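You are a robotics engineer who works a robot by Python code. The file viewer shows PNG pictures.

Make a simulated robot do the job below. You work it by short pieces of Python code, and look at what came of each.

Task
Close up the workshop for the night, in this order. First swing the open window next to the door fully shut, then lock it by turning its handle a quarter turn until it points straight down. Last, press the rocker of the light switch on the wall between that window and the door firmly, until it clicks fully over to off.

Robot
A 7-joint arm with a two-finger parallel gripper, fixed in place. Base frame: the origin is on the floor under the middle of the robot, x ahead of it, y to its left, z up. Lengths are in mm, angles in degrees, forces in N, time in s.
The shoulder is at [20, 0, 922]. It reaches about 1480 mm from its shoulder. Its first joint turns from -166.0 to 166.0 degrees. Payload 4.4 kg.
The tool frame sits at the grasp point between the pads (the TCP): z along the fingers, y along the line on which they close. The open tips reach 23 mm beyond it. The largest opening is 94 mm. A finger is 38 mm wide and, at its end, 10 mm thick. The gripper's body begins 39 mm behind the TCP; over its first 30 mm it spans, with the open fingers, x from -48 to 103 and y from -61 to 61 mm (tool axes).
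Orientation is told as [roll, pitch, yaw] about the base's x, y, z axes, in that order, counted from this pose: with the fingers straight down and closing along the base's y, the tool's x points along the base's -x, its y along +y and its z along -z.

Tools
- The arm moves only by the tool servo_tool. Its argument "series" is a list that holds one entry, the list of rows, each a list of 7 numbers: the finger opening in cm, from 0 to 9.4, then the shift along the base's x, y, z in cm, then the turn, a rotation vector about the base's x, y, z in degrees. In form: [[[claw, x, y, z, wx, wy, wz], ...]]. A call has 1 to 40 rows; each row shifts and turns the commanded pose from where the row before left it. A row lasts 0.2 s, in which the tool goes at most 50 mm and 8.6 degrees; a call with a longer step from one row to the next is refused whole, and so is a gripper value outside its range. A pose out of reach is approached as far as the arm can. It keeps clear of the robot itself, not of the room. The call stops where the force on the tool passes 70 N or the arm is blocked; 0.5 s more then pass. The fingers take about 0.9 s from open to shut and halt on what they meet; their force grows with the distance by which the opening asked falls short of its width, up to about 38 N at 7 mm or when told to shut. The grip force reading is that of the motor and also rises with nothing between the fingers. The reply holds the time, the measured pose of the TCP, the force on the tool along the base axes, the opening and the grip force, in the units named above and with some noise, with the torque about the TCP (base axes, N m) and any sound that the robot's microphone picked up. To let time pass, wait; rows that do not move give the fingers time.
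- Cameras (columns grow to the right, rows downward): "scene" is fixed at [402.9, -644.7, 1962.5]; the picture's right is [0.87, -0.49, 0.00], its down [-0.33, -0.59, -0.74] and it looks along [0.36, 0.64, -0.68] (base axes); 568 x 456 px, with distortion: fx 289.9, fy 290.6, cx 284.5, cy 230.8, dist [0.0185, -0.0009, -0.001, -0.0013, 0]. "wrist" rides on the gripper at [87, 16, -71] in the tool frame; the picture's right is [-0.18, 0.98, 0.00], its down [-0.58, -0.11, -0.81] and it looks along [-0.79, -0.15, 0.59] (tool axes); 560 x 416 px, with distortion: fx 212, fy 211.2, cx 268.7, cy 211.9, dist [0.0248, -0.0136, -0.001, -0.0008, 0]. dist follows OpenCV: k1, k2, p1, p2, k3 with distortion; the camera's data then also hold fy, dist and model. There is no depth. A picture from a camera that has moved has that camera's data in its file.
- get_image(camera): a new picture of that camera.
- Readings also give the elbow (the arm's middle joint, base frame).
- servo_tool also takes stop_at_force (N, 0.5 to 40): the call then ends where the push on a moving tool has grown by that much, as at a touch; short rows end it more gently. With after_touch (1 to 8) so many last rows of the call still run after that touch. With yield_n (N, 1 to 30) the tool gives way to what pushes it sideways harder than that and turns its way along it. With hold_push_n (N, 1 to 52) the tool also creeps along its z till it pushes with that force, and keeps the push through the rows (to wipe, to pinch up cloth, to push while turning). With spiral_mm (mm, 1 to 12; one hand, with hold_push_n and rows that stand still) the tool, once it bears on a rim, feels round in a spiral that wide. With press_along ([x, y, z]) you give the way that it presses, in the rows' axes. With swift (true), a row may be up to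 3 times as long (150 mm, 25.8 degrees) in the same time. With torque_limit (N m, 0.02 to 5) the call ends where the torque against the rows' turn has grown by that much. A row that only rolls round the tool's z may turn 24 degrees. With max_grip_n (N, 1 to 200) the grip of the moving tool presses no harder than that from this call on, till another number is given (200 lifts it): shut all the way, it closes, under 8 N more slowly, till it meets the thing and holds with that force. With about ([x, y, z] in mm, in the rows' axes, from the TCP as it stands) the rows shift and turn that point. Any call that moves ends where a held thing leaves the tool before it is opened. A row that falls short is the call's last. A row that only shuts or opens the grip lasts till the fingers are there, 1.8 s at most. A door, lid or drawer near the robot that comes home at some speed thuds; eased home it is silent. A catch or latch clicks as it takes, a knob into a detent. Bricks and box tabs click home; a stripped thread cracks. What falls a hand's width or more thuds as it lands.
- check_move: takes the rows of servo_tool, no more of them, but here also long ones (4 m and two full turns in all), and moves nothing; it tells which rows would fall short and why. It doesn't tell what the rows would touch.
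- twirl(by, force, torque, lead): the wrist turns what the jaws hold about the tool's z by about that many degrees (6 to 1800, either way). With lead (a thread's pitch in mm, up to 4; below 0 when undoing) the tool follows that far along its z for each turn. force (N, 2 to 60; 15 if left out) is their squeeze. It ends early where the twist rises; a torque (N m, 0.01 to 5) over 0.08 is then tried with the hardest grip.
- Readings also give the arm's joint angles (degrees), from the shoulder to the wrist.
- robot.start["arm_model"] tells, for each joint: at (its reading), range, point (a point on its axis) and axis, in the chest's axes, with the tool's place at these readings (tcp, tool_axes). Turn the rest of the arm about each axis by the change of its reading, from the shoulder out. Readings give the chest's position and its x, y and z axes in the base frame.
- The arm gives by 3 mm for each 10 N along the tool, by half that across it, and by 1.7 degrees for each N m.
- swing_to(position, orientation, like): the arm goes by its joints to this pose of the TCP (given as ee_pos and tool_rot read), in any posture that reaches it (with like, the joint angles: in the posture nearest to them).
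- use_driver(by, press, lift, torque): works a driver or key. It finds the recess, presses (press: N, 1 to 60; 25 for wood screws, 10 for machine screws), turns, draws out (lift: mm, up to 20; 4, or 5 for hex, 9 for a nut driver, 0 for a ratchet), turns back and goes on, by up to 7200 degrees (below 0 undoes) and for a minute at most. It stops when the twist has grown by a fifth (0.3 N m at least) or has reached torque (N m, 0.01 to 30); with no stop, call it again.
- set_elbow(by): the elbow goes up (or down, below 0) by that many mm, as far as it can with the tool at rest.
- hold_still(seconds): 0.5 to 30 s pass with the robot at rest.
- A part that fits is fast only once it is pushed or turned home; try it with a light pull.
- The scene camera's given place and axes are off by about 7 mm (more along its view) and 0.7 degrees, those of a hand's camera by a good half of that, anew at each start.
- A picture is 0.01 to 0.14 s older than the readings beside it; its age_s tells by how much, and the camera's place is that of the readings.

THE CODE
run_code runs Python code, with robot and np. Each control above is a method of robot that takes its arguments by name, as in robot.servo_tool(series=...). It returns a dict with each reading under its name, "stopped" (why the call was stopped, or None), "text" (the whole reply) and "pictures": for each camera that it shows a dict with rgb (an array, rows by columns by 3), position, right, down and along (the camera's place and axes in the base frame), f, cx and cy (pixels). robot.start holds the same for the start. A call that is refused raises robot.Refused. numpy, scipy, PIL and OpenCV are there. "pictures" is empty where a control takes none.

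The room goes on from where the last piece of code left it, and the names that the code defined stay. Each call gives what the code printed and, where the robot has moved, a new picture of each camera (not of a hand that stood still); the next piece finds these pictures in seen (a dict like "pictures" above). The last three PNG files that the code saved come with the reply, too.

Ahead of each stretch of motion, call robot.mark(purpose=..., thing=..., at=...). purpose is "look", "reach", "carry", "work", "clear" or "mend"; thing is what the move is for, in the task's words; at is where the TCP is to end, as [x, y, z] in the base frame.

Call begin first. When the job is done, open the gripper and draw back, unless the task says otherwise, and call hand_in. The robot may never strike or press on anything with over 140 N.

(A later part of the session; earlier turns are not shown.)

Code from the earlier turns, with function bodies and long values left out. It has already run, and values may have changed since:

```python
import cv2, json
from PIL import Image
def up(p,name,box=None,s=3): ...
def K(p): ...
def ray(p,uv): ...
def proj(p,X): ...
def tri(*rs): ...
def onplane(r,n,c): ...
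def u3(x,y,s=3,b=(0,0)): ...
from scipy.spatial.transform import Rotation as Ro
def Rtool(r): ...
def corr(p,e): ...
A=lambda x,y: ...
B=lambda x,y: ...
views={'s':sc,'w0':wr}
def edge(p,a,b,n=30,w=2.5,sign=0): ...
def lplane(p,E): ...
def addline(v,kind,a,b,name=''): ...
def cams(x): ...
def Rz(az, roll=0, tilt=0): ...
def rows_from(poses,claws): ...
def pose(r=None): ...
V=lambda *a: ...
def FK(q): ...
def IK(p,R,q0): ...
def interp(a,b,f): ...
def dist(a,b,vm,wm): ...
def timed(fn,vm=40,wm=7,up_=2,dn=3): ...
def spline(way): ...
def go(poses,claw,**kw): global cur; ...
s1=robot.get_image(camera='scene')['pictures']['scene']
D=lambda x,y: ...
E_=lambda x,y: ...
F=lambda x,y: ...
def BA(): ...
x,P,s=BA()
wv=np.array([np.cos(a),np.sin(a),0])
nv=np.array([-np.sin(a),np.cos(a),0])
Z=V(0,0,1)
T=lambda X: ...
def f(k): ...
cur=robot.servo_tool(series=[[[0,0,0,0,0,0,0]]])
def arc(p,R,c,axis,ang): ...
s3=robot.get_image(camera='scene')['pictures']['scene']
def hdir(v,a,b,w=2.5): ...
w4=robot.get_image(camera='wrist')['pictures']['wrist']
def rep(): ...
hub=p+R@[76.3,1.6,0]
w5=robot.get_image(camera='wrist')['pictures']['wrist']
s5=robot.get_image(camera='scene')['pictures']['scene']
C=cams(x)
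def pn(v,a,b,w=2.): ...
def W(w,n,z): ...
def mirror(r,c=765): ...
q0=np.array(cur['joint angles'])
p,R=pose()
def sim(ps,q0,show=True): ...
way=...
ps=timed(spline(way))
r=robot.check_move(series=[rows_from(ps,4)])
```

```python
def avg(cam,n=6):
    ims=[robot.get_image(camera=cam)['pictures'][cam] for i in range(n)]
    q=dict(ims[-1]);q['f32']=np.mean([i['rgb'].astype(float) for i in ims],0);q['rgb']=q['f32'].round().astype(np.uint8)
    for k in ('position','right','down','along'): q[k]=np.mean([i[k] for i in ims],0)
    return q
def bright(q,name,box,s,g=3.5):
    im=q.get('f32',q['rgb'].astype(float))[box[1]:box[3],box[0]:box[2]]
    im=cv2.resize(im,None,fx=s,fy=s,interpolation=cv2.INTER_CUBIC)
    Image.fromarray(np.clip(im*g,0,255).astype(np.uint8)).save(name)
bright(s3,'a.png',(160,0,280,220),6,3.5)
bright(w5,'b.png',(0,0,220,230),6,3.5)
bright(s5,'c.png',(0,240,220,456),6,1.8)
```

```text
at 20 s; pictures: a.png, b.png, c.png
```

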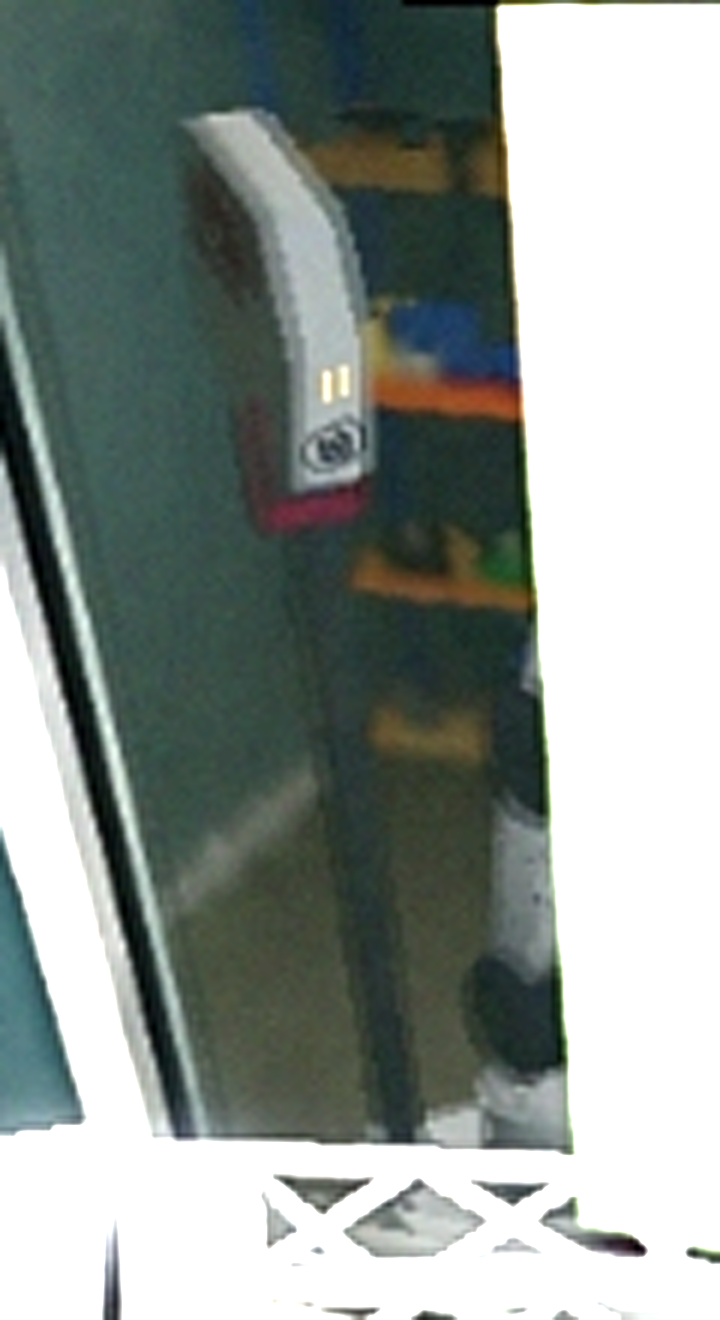

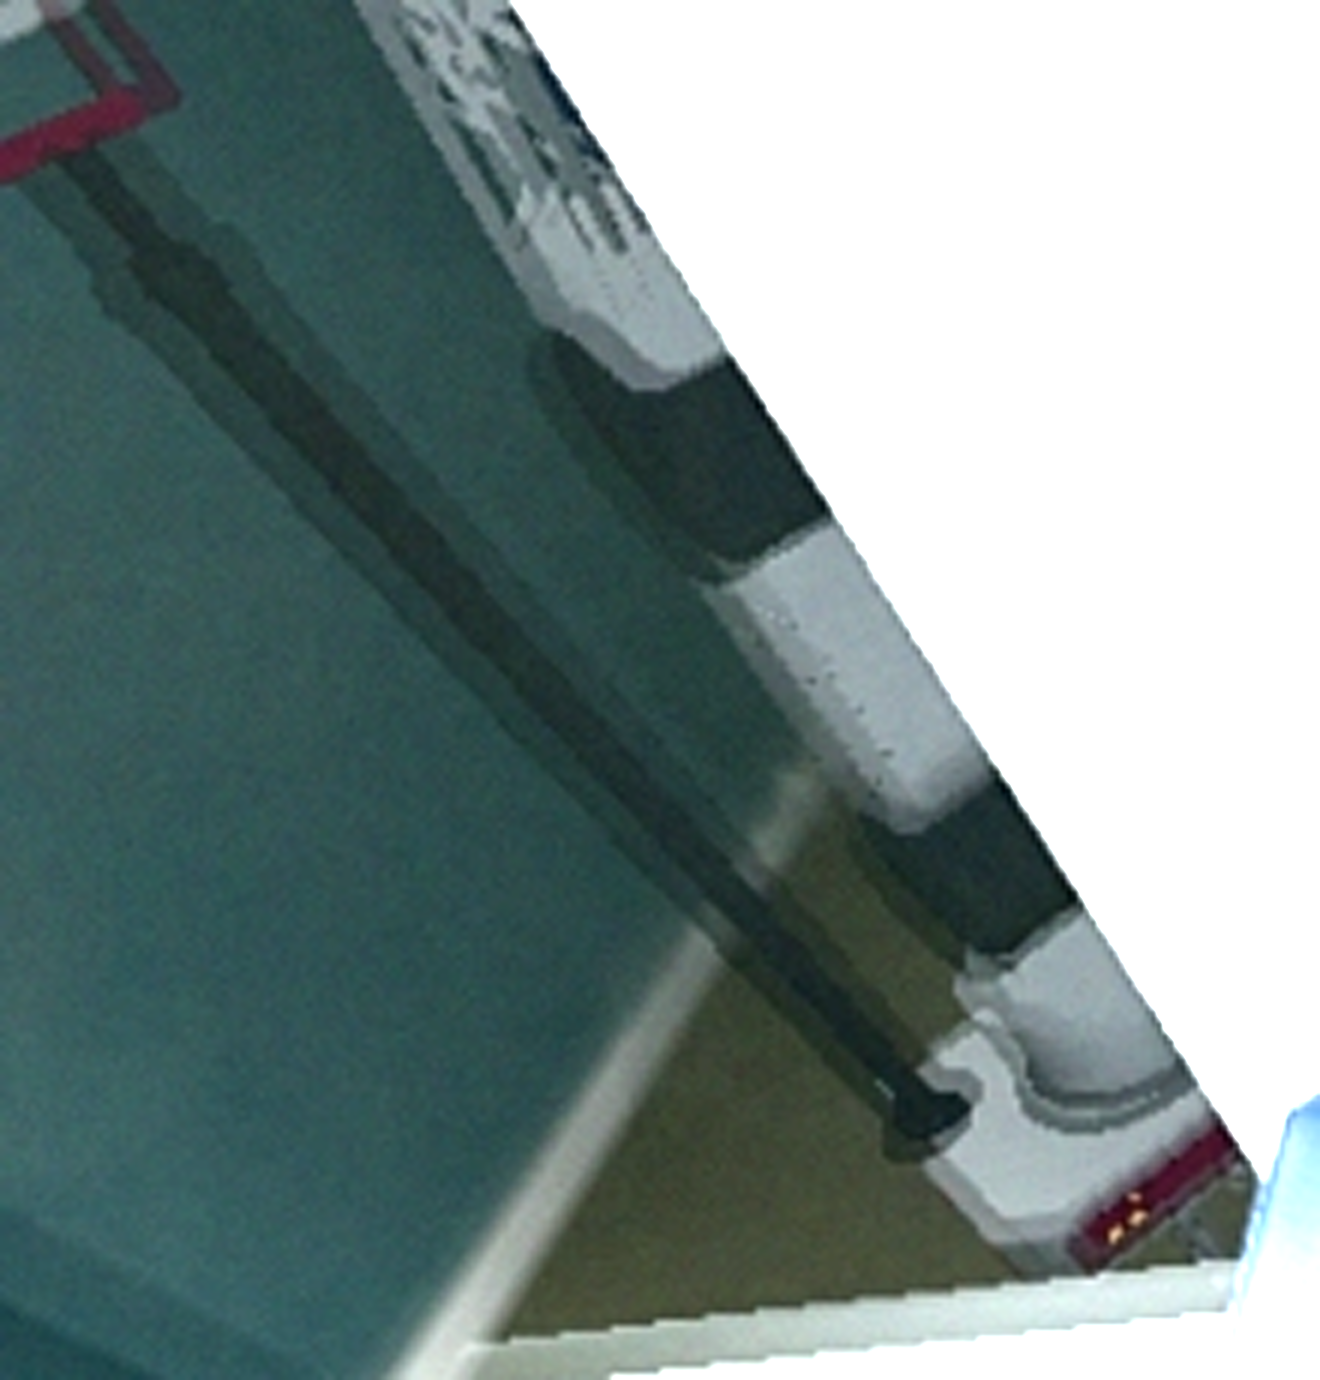

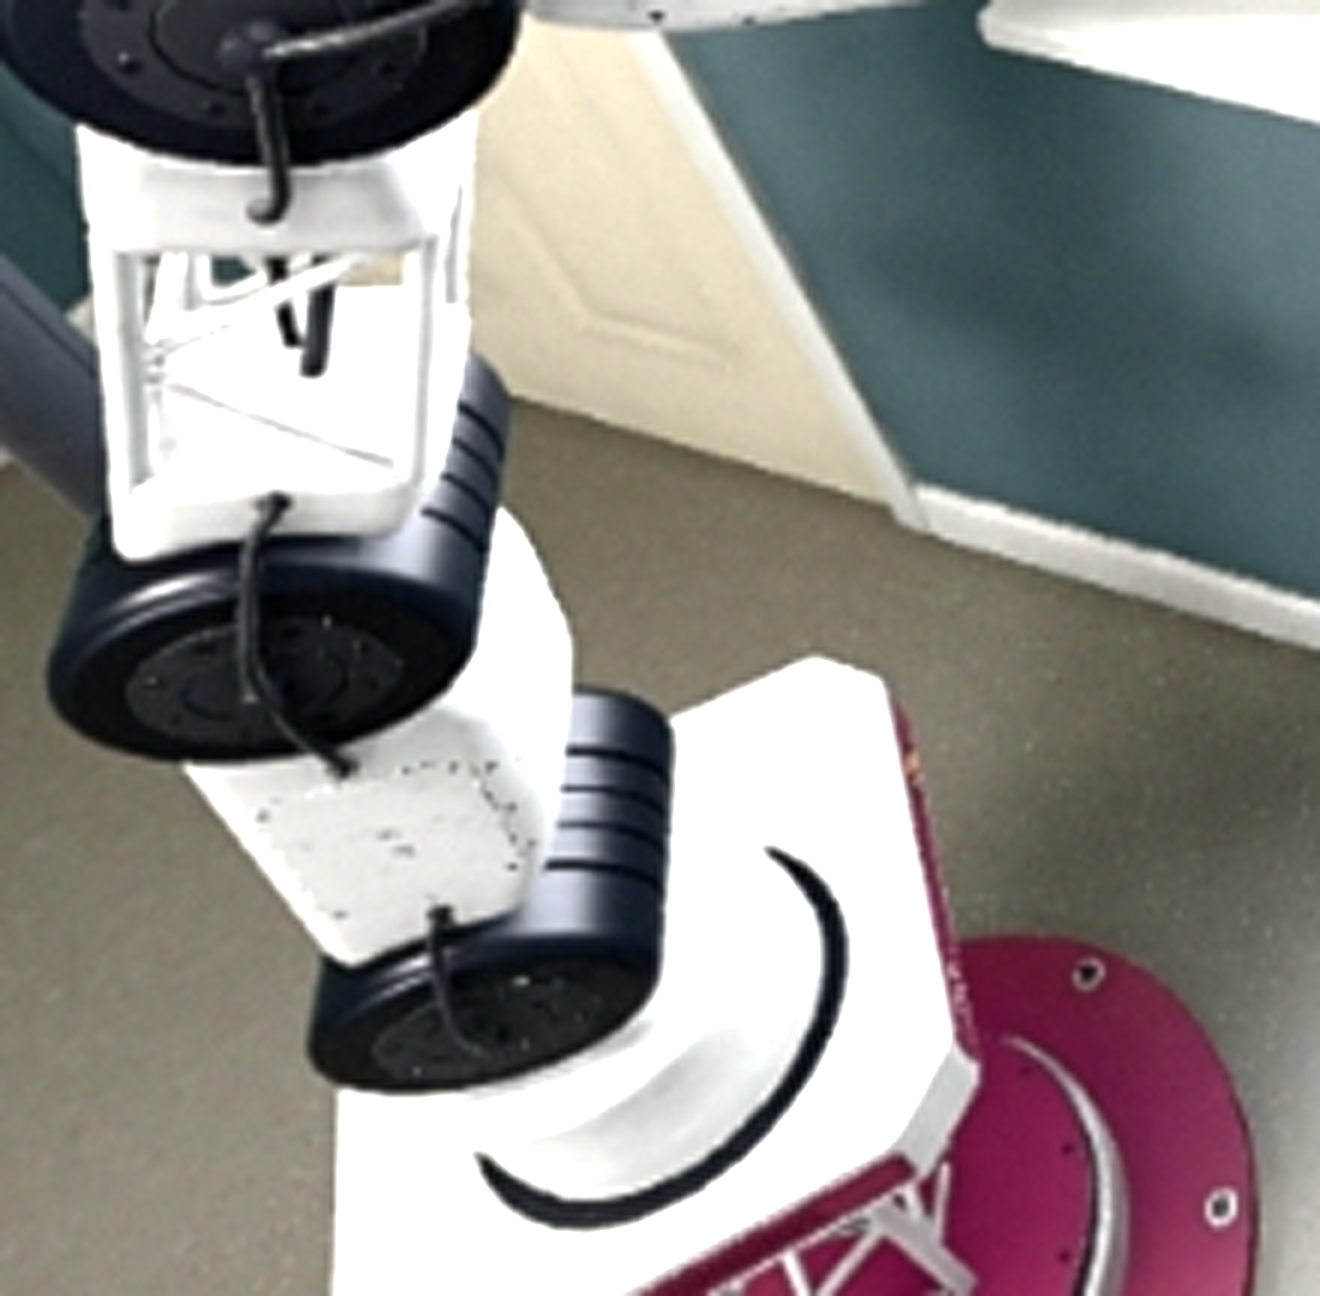

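```python
print('mast base',tri(mirror(ray(C['s'],u3(680,578)),775),mirror(ray(C['w5'],u3(930,1115,6)),775)))
print('mast top',tri(mirror(ray(C['s'],u3(308,520,6,(160,0))),775),mirror(ray(C['w5'],u3(62,150,6)),775)))
p,R=pose()
for az in (45,55,65,75,80,85):
  for tilt in (10,25,40):
    Re=Rz(az,90,tilt);tip=W(-238,618,1167);pe=tip-Re@[19,0,23]
    way=[(p,R),(W(640,605,1396),Rz(45,90,2)),(W(520,540,1375),Rz(45,90,10)),(W(30,500,1260),Rz(45+(az-45)*.8,90,24)),(pe-nv*70,Re)]
    ps=timed(spline(way));ps.append((pe,Re));Q=sim(ps,q0,False)
    print(az,tilt,len(ps)-1,np.round(Q[-1]),'maxstep',np.round(np.abs(np.diff(Q,axis=0)).max()),robot.check_move(series=[rows_from(ps,4)])['text'])
```

```text
mast base (array([-58.36, 185.61, 701.66]), [7.7, 7.7])
mast top (array([ -49.99,  186.53, 1445.94]), [0.5, 0.5])
45 10 29 [-77. -40.  57. 106.  59. -38. 134.] maxstep 13.0 every row is in reach
45 25 29 [-76. -26.  34. 117.  78. -29. 118.] maxstep 7.0 every row is in reach
45 40 29 [-75.  -8.   3. 131. 111. -24.  87.] maxstep 7.0 would fall short: row 26 (row 26: the arm would meet the robot's body; short by 18.0 mm and 1.0 degrees; another posture of the arm reaches the last pose)
55 10 29 [-73. -73.  95.  85.  71. -19. 113.] maxstep 18.0 every row is in reach
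55 25 29 [-73. -46.  62. 101.  89. -16.  99.] maxstep 11.0 every row is in reach
55 40 29 [-67.  -4.  -8. 138.  15.   2. 172.] maxstep 73.0 would fall short: row 23, 24, 25, 26, 27, 28, 29 (row 23: joint 4, 7 at its end (1 is at the shoulder); short by 41.0 mm and 2.0 degrees; no clear posture reaches the last pose from here; it does with the tool turned by [6.0, 8.0, 11.0] degrees about the base axes)
65 10 29 [-69. -74.  95.  85.  31.  -8. 150.] maxstep 52.0 every row is in reach
65 25 29 [-69. -52.  68.  98. 111.  -4.  71.] maxstep 13.0 every row is in reach
65 40 29 [-67.  -4.  -8. 138.   9.   4. 172.] maxstep 38.0 would fall short: row 25, 26, 27, 28, 29 (row 25: joint 4, 7 at its end (1 is at the shoulder); short by 12.0 mm and 1.0 degrees; another posture of the arm reaches the last pose)
75 10 29 [-65. -36.  49. 114. 158.  28.  18.] maxstep 14.0 every row is in reach
75 25 29 [-65. -34.  43. 113. 127.  12.  48.] maxstep 9.0 every row is in reach
75 40 29 [-65.  -9.   1. 133.  53.   9. 121.] maxstep 16.0 every row is in reach
80 10 29 [-62. -27.  36. 121. 148.  34.  24.] maxstep 12.0 every row is in reach
80 25 29 [-63. -25.  30. 121. 122.  18.  49.] maxstep 8.0 every row is in reach
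80 40 29 [-64. -10.   4. 131.  63.  14. 107.] maxstep 8.0 every row is in reach
85 10 29 [-60. -22.  30. 124. 139.  38.  30.] maxstep 10.0 every row is in reach
85 25 29 [-61. -20.  23. 124. 114.  24.  53.] maxstep 7.0 every row is in reach
85 40 29 [-62. -11.   6. 129.  67.  19.  99.] maxstep 6.0 every row is in reach
at 20 s; pictures: scene, wrist
```

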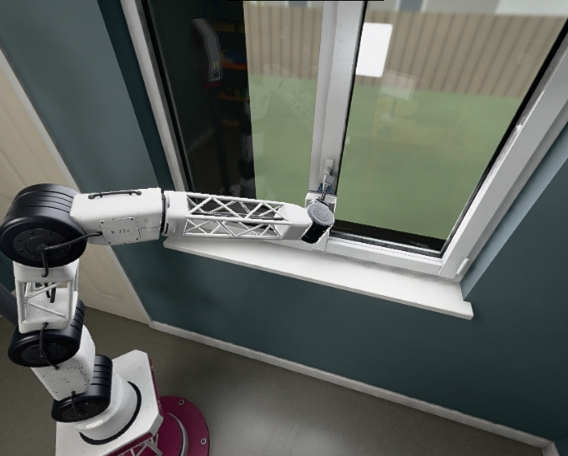

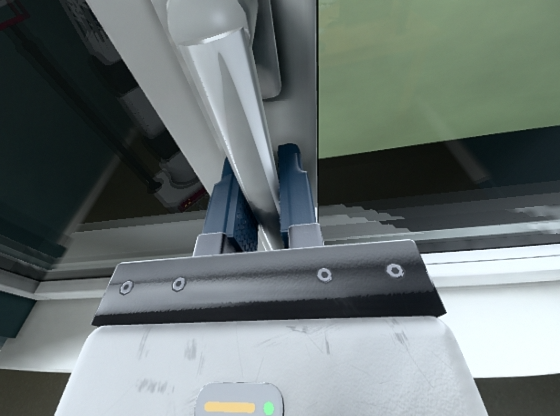

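```python
p,R=pose()
pe=p-nv*75
ps=timed(spline([(p,R),(pe,Rz(45,90,2))]),vm=35,up_=2,dn=1)
ps=[ps[0]]+ps
robot.mark(purpose='clear',thing='window handle',at=pe.tolist())
go(ps,4.5);rep()
w6=avg('wrist',3);s6=avg('scene',3)
up(w6,'a.png');up(s6,'b.png',(270,130,400,270),8)
p,R=pose();q0=np.array(cur['joint angles'])
def route(az,tilt,tm,back=85,dw=0):
    Re=Rz(az,90,tilt);tip=W(-238+dw,618,1167);pe=tip-Re@[19,0,23]
    way=[(p,R),(W(510,540,1375),Rz(45,90,9)),(W(60,505,1265),Rz(45+(az-45)*.7,90,tm)),(pe-nv*back+Z*back*.35,Re)]
    return timed(spline(way),up_=1),(pe,Re)
for az in (45,48,52):
  for tilt in (15,20):
    for tm in (16,19,22,25):
        ps,e=route(az,tilt,tm);ps.append(e);Q=sim(ps,q0,False)
        print(az,tilt,tm,len(ps)-1,np.round(Q[-1]),'maxstep',np.round(np.abs(np.diff(Q,axis=0)).max()),robot.check_move(series=[rows_from(ps,0)])['text'])
```

```text
t: 22.6
ee_pos: [874.5, -28.2, 1392.5]
tool_rot: [-2.8, 87.9, -137.1]
wrist_force: [-0.8, -0.2, -0.6]
ft_torque: [-0.01, 0.01, -0.02]
finger_gap: 44.5
grasp_force: 0.1
joint angles: [11.9, 4.8, 7.4, 98.9, 100.7, 59.1, 66.6]
elbow: [165.3, -29.2, 1580.4]
joints allow a turn about the tool's z of: [100.0, -240.0]
chest position: [-0.0, 0.3, 922.2]
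chest axes: [[1.0, 0.0, 0.0], [0.0, 1.0, 0.0], [0.0, 0.0, 1.0]]
w,n,z [ 639.24  597.43 1392.5 ] F [-0.43 -0.71 -0.6 ] Ftool [-0.63 -0.43 -0.68] Ttool [-0.02 -0.01  0.  ]
45 15 16 26 [-77. -71.  95.  81.  93. -31.  95.] maxstep 24.0 every row is in reach
45 15 19 26 [-77. -71.  95.  81.  93. -31.  95.] maxstep 18.0 every row is in reach
45 15 22 26 [-77. -57.  79.  92.  80. -31. 110.] maxstep 15.0 every row is in reach
45 15 25 26 [-77. -33.  47. 112.  63. -35. 131.] maxstep 10.0 every row is in reach
45 20 16 26 [-77. -71.  95.  80. 106. -31.  84.] maxstep 24.0 every row is in reach
45 20 19 26 [-77. -64.  87.  85.  99. -30.  91.] maxstep 17.0 every row is in reach
45 20 22 26 [-77. -50.  69.  97.  85. -30. 107.] maxstep 13.0 every row is in reach
45 20 25 26 [-77. -24.  31. 120.  66. -33. 130.] maxstep 11.0 would fall short: row 26 (row 26: the arm would meet the robot's body; short by 68.0 mm and 0.0 degrees; another posture of the arm reaches the last pose)
48 15 16 26 [-76. -72.  95.  82.  93. -27.  95.] maxstep 24.0 every row is in reach
48 15 19 26 [-76. -72.  95.  82.  93. -27.  95.] maxstep 17.0 every row is in reach
48 15 22 26 [-76. -63.  85.  88.  83. -27. 105.] maxstep 15.0 every row is in reach
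48 15 25 26 [-76. -45.  63. 103.  66. -30. 125.] maxstep 12.0 every row is in reach
48 20 16 26 [-76. -72.  95.  80. 107. -27.  81.] maxstep 22.0 every row is in reach
48 20 19 26 [-76. -66.  89.  84. 101. -26.  88.] maxstep 16.0 every row is in reach
48 20 22 26 [-76. -54.  73.  94.  87. -26. 103.] maxstep 13.0 every row is in reach
48 20 25 26 [-76. -34.  47. 111.  68. -28. 124.] maxstep 10.0 every row is in reach
52 15 16 26 [-74. -73.  95.  83.  92. -22.  94.] maxstep 22.0 every row is in reach
52 15 19 26 [-74. -73.  95.  83.  92. -22.  94.] maxstep 19.0 every row is in reach
52 15 22 26 [-74. -71.  93.  84.  89. -22.  97.] maxstep 16.0 every row is in reach
52 15 25 26 [-74. -59.  79.  93.  73. -23. 114.] maxstep 14.0 every row is in reach
52 20 16 26 [-74. -72.  95.  81. 110. -22.  77.] maxstep 21.0 every row is in reach
52 20 19 26 [-74. -69.  91.  84. 105. -22.  82.] maxstep 17.0 every row is in reach
52 20 22 26 [-74. -59.  79.  91.  91. -21.  97.] maxstep 14.0 every row is in reach
52 20 25 26 [-74. -46.  63. 102.  74. -22. 116.] maxstep 11.0 every row is in reach
at 23 s; pictures: scene, wrist, a.png, b.png
```

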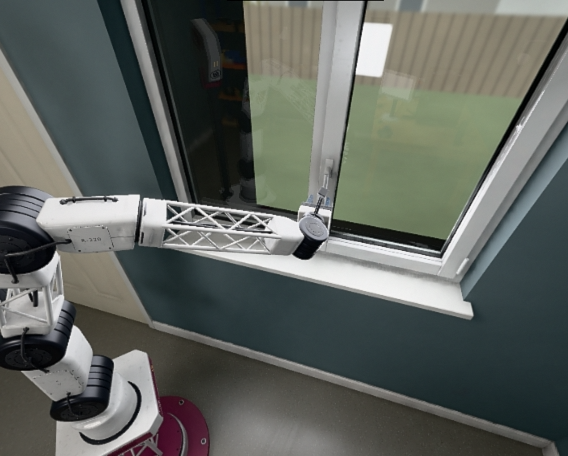

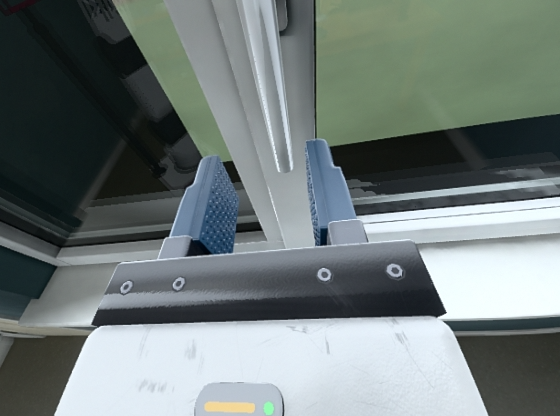

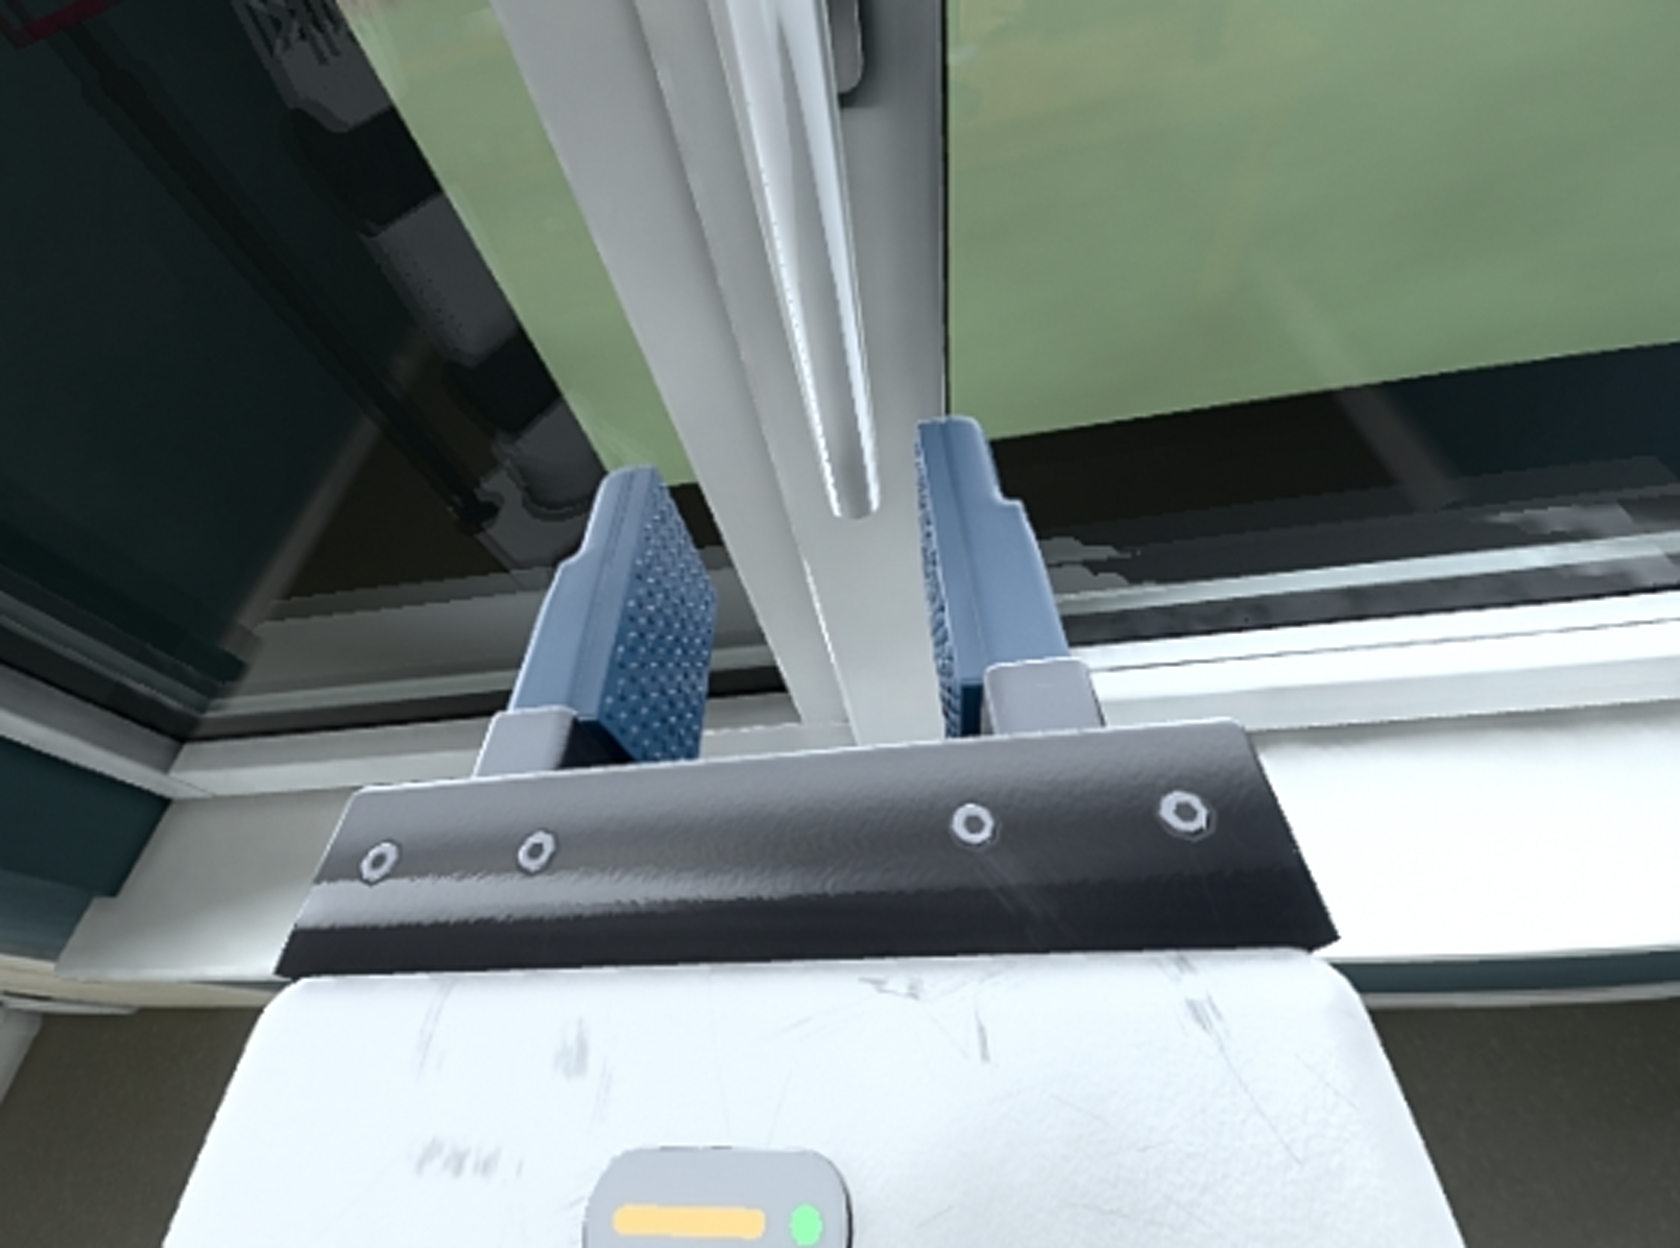

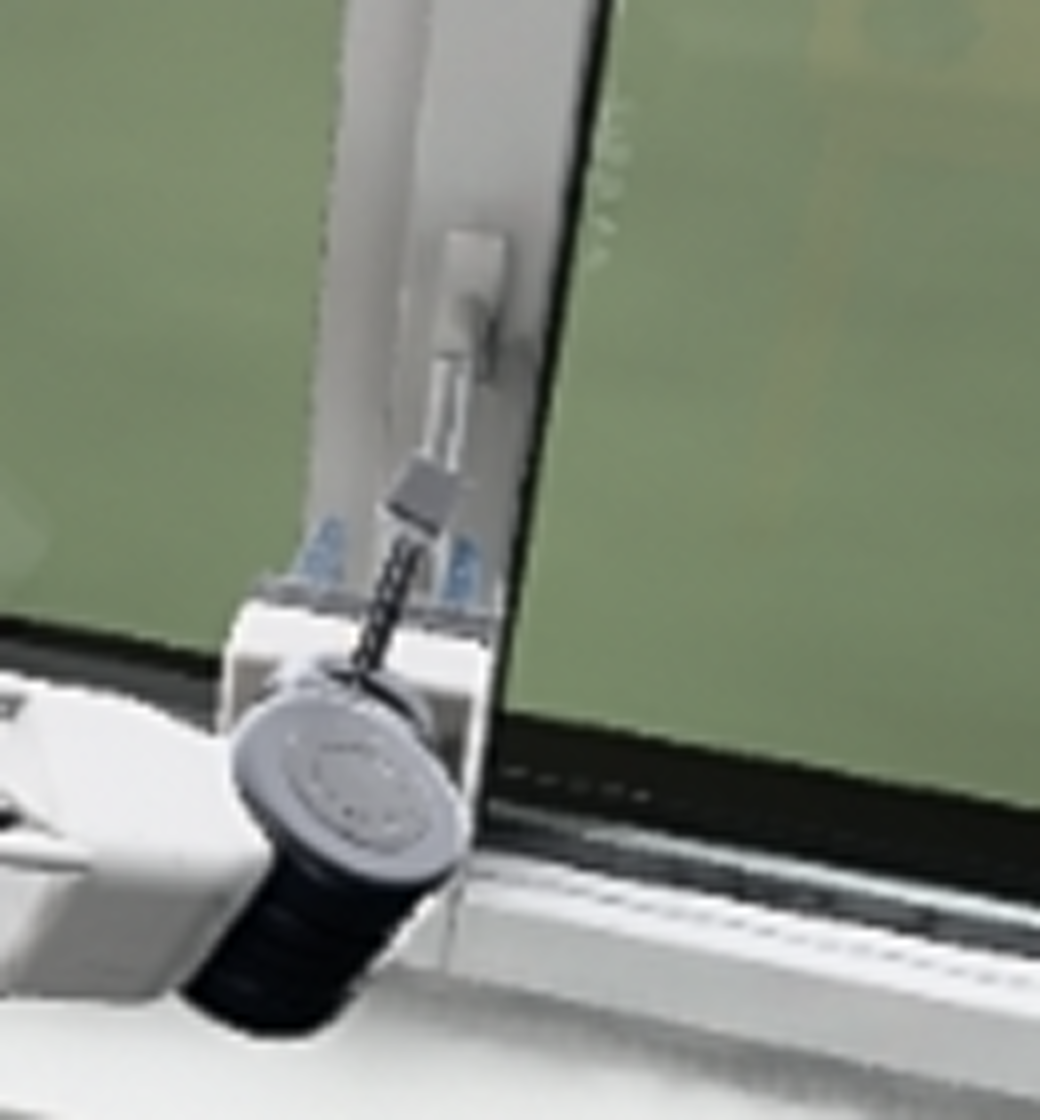

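```python
ps,e=route(49,17,23,85,45)
Q=sim(ps+[e],q0)
ck=robot.check_move(series=[rows_from(ps+[e],0)])['text'];print(ck)
if 'every row' in ck:
    robot.mark(purpose='reach',thing='rocker of the light switch',at=e[0].tolist())
    go(ps,0);rep()
w7=avg('wrist',5);s7=avg('scene',5)
up(w7,'a.png');up(s7,'b.png')
```

```text
0 [ 622.  589. 1390.] [ 12.   3.   8. 101. 100.  59.  67.] err 0.0 fore az/pitch [-12.  21.] tilt 3 elb [ 146.  -26. 1583.]
1 [ 586.  572. 1386.] [ 11.  -0.   8. 104.  99.  57.  67.] err 0.0 fore az/pitch [-11.  22.] tilt 5 elb [ 109.  -18. 1589.]
2 [ 550.  555. 1381.] [ 11.  -4.   8. 108.  97.  56.  68.] err 0.0 fore az/pitch [-11.  22.] tilt 7 elb [  72.  -10. 1593.]
3 [ 513.  541. 1376.] [ 10.  -7.   8. 111.  95.  54.  69.] err 0.0 fore az/pitch [-10.  22.] tilt 9 elb [  35.   -3. 1595.]
4 [ 476.  529. 1369.] [  8. -10.   8. 115.  94.  52.  70.] err 0.0 fore az/pitch [-8. 22.] tilt 11 elb [  -2.    3. 1595.]
5 [ 438.  520. 1362.] [  7. -13.   8. 118.  92.  50.  71.] err 0.0 fore az/pitch [-7. 22.] tilt 13 elb [ -37.    7. 1593.]
6 [ 400.  513. 1354.] [  5. -16.   7. 120.  90.  48.  73.] err 0.0 fore az/pitch [-5. 22.] tilt 15 elb [ -70.    7. 1589.]
7 [ 361.  508. 1346.] [  2. -18.   7. 123.  89.  45.  75.] err 0.0 fore az/pitch [-2. 22.] tilt 16 elb [-102.    4. 1584.]
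8 [ 323.  504. 1337.] [ -1. -20.   7. 126.  87.  42.  77.] err 0.0 fore az/pitch [ 1. 22.] tilt 18 elb [-130.   -3. 1579.]
9 [ 284.  502. 1328.] [ -5. -23.   7. 128.  86.  38.  79.] err 0.0 fore az/pitch [ 5. 22.] tilt 19 elb [-156.  -15. 1573.]
10 [ 246.  502. 1318.] [ -9. -24.   6. 130.  85.  35.  81.] err 0.0 fore az/pitch [ 9. 22.] tilt 21 elb [-177.  -31. 1566.]
11 [ 207.  502. 1308.] [-14. -26.   6. 132.  84.  30.  83.] err 0.0 fore az/pitch [14. 22.] tilt 22 elb [-193.  -52. 1560.]
12 [ 169.  502. 1297.] [-19. -27.   6. 134.  84.  26.  85.] err 0.0 fore az/pitch [19. 22.] tilt 22 elb [-202.  -76. 1554.]
13 [ 131.  503. 1286.] [-24. -29.   6. 135.  85.  21.  86.] err 0.0 fore az/pitch [24. 23.] tilt 23 elb [-204. -102. 1550.]
14 [  93.  504. 1275.] [-30. -30.   7. 136.  87.  16.  86.] err 0.0 fore az/pitch [30. 23.] tilt 23 elb [-199. -129. 1546.]
15 [  55.  505. 1263.] [-37. -32.  10. 136.  93.  10.  82.] err 0.0 fore az/pitch [37. 24.] tilt 23 elb [-187. -154. 1541.]
16 [  17.  506. 1252.] [-43. -39.  22. 130. 100.   5.  78.] err 0.0 fore az/pitch [43. 23.] tilt 22 elb [-172. -180. 1522.]
17 [ -21.  506. 1240.] [-50. -48.  37. 123. 102.  -1.  79.] err 0.0 fore az/pitch [50. 21.] tilt 22 elb [-155. -206. 1488.]
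18 [ -59.  506. 1228.] [-56. -56.  49. 117. 100.  -7.  83.] err 0.0 fore az/pitch [56. 20.] tilt 21 elb [-131. -225. 1454.]
19 [ -97.  506. 1216.] [-62. -61.  57. 112.  97. -13.  88.] err 0.0 fore az/pitch [62. 19.] tilt 20 elb [-104. -236. 1428.]
20 [-134.  506. 1204.] [-68. -64.  64. 109.  94. -18.  93.] err 0.0 fore az/pitch [68. 18.] tilt 19 elb [ -75. -237. 1410.]
21 [-163.  506. 1195.] [-72. -65.  67. 106.  92. -22.  96.] err 0.0 fore az/pitch [72. 19.] tilt 18 elb [ -54. -232. 1401.]
22 [-182.  506. 1188.] [-75. -65.  69. 105.  90. -25.  98.] err 0.0 fore az/pitch [75. 19.] tilt 17 elb [ -41. -226. 1396.]
23 [-191.  506. 1185.] [-76. -66.  70. 104.  90. -26.  99.] err 0.0 fore az/pitch [76. 19.] tilt 17 elb [ -35. -223. 1395.]
24 [-191.  591. 1156.] [-71. -63.  81.  93.  83. -21. 104.] err 0.0 fore az/pitch [71. 21.] tilt 17 elb [ -30. -141. 1384.]
every row is in reach
t: 28.3
ee_pos: [221.6, 494.7, 1186.5]
tool_rot: [0.5, 72.8, -130.6]
wrist_force: [1.0, -0.4, 0.4]
ft_torque: [0.01, 0.0, -0.01]
finger_gap: 0.1
grasp_force: 29.1
joint angles: [-76.2, -63.8, 68.6, 105.0, 88.7, -26.0, 100.0]
elbow: [-33.8, -220.0, 1401.6]
joints allow a turn about the tool's z of: [90.0, -300.0]
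chest position: [-0.0, 0.3, 922.2]
chest axes: [[1.0, 0.0, 0.0], [0.0, 1.0, 0.0], [0.0, 0.0, 1.0]]
w,n,z [-192.32  506.8  1186.5 ] F [0.99 0.42 0.4 ] Ftool [0.48 1.02 0.22] Ttool [-0.01  0.01  0.01]
at 28 s; pictures: scene, wrist, a.png, b.png
```

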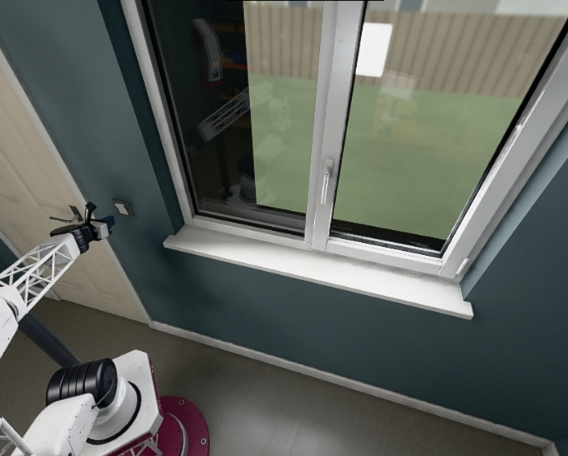

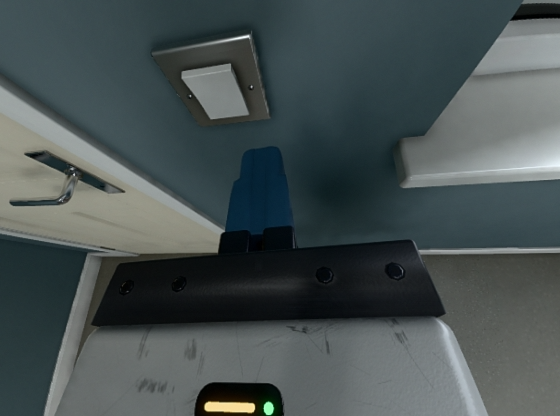

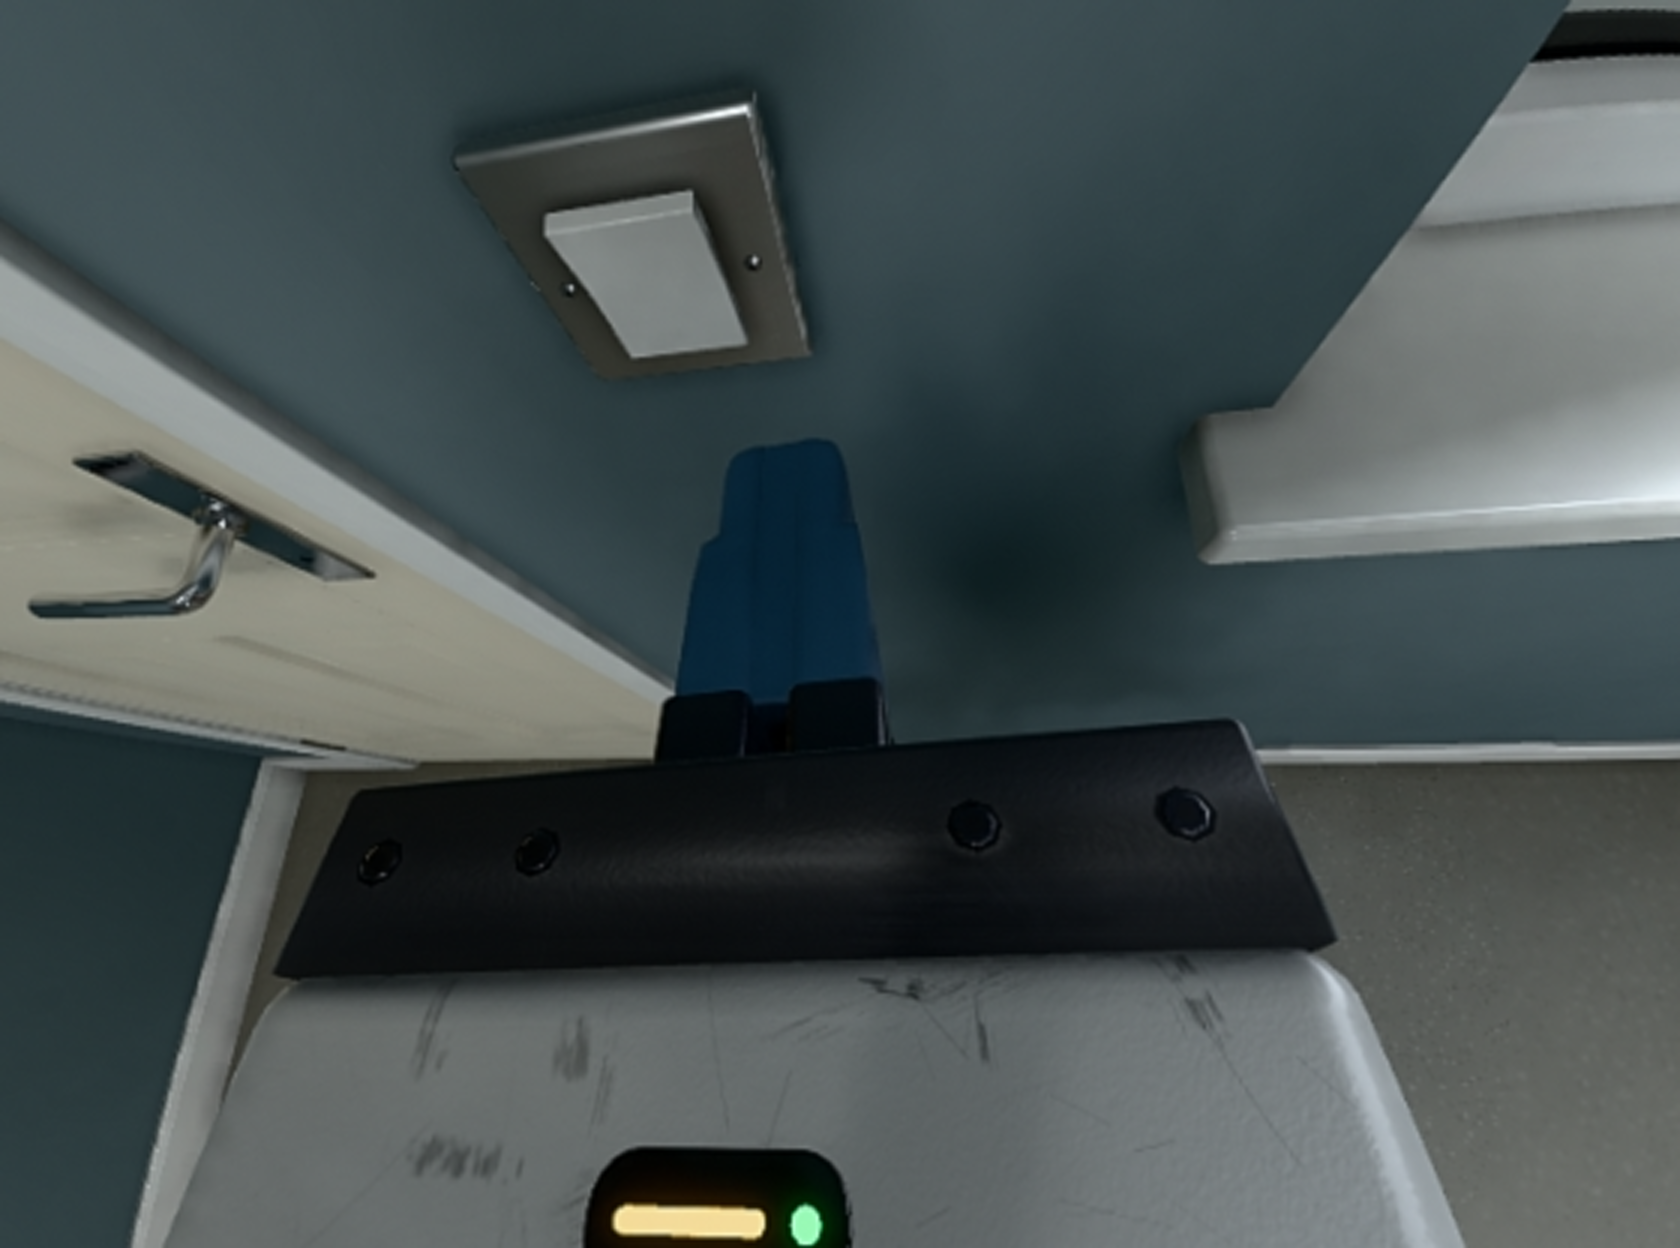

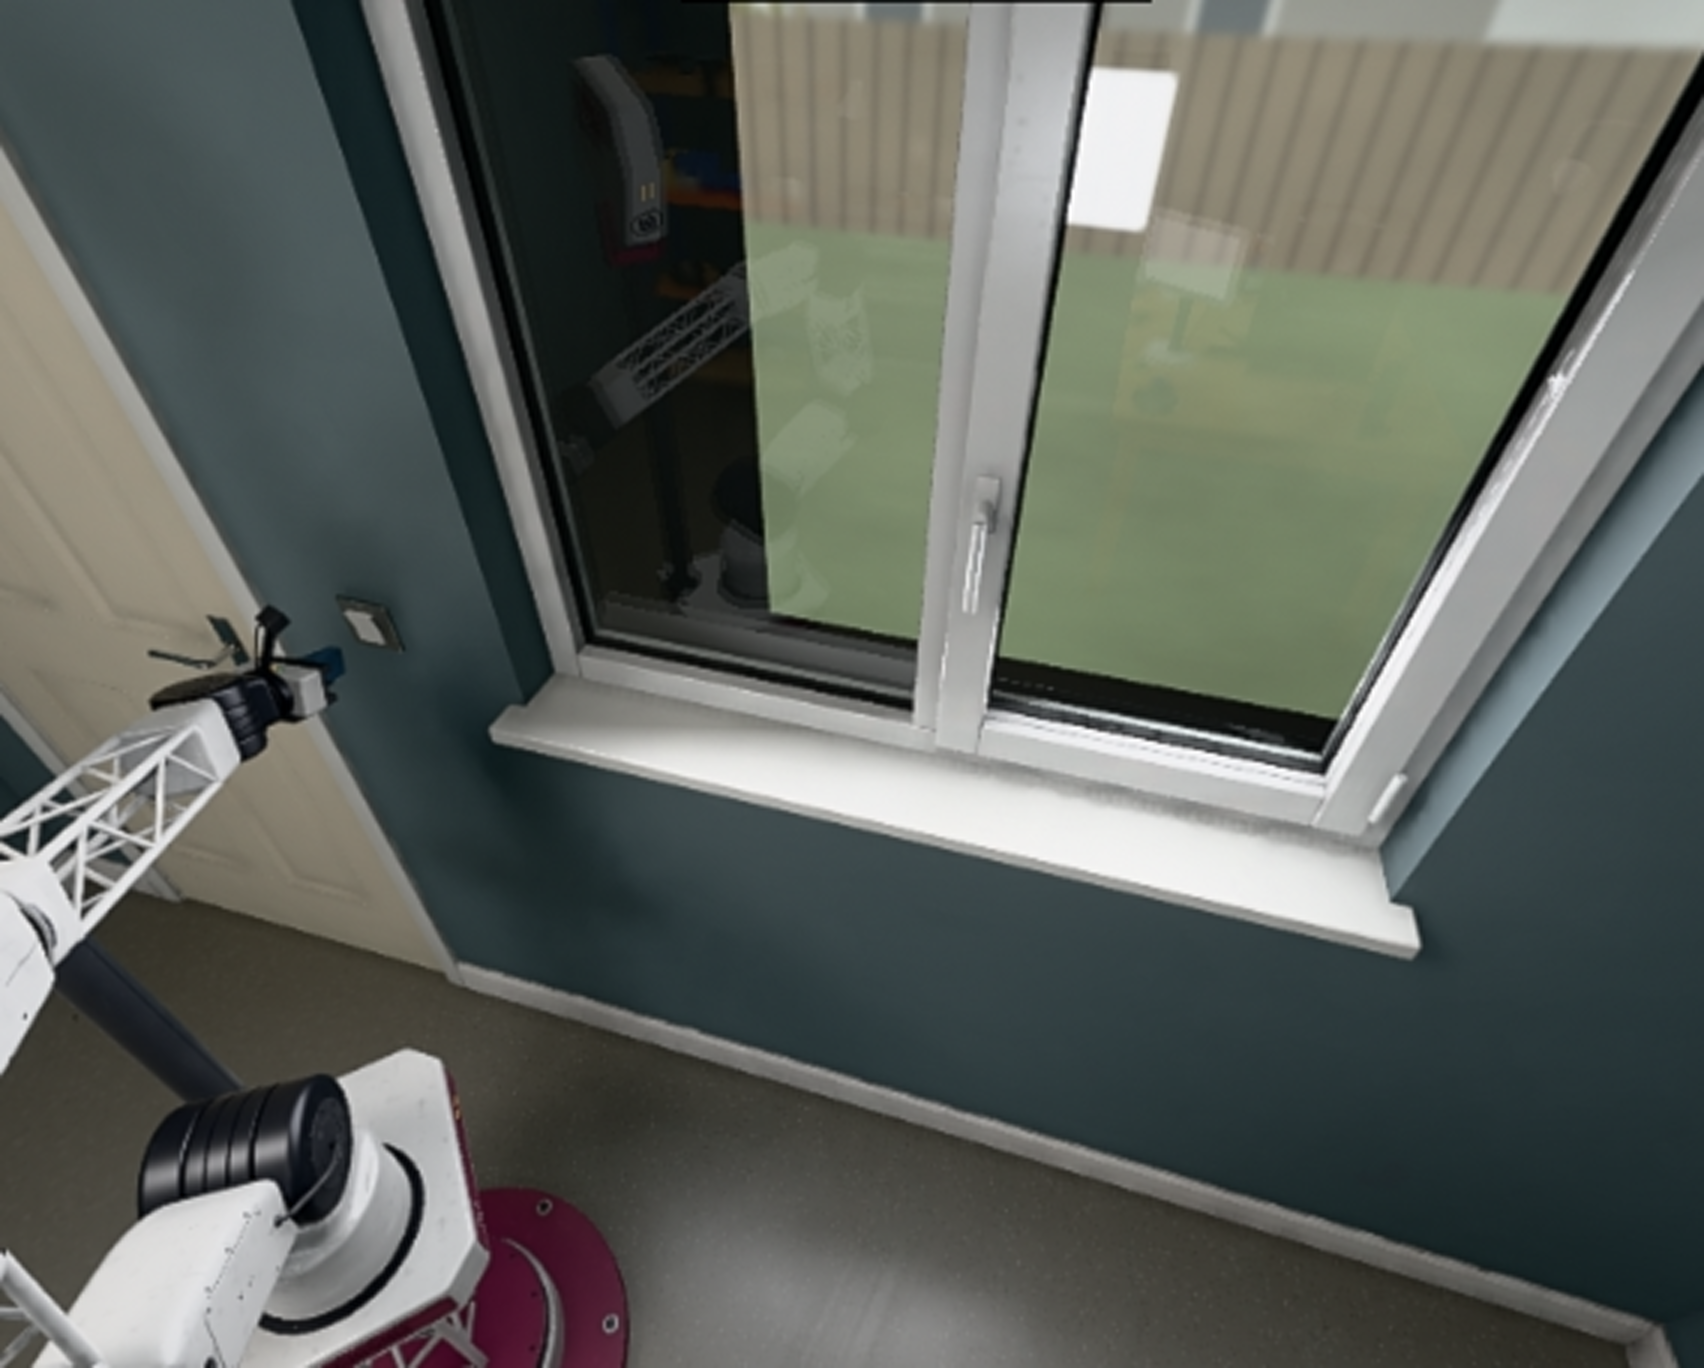

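```python
bright(w7,'a.png',(140,20,285,135),10,1.8)
bright(s7,'b.png',(95,185,145,235),22,1.8)
```

```text
at 28 s; pictures: a.png, b.png
```

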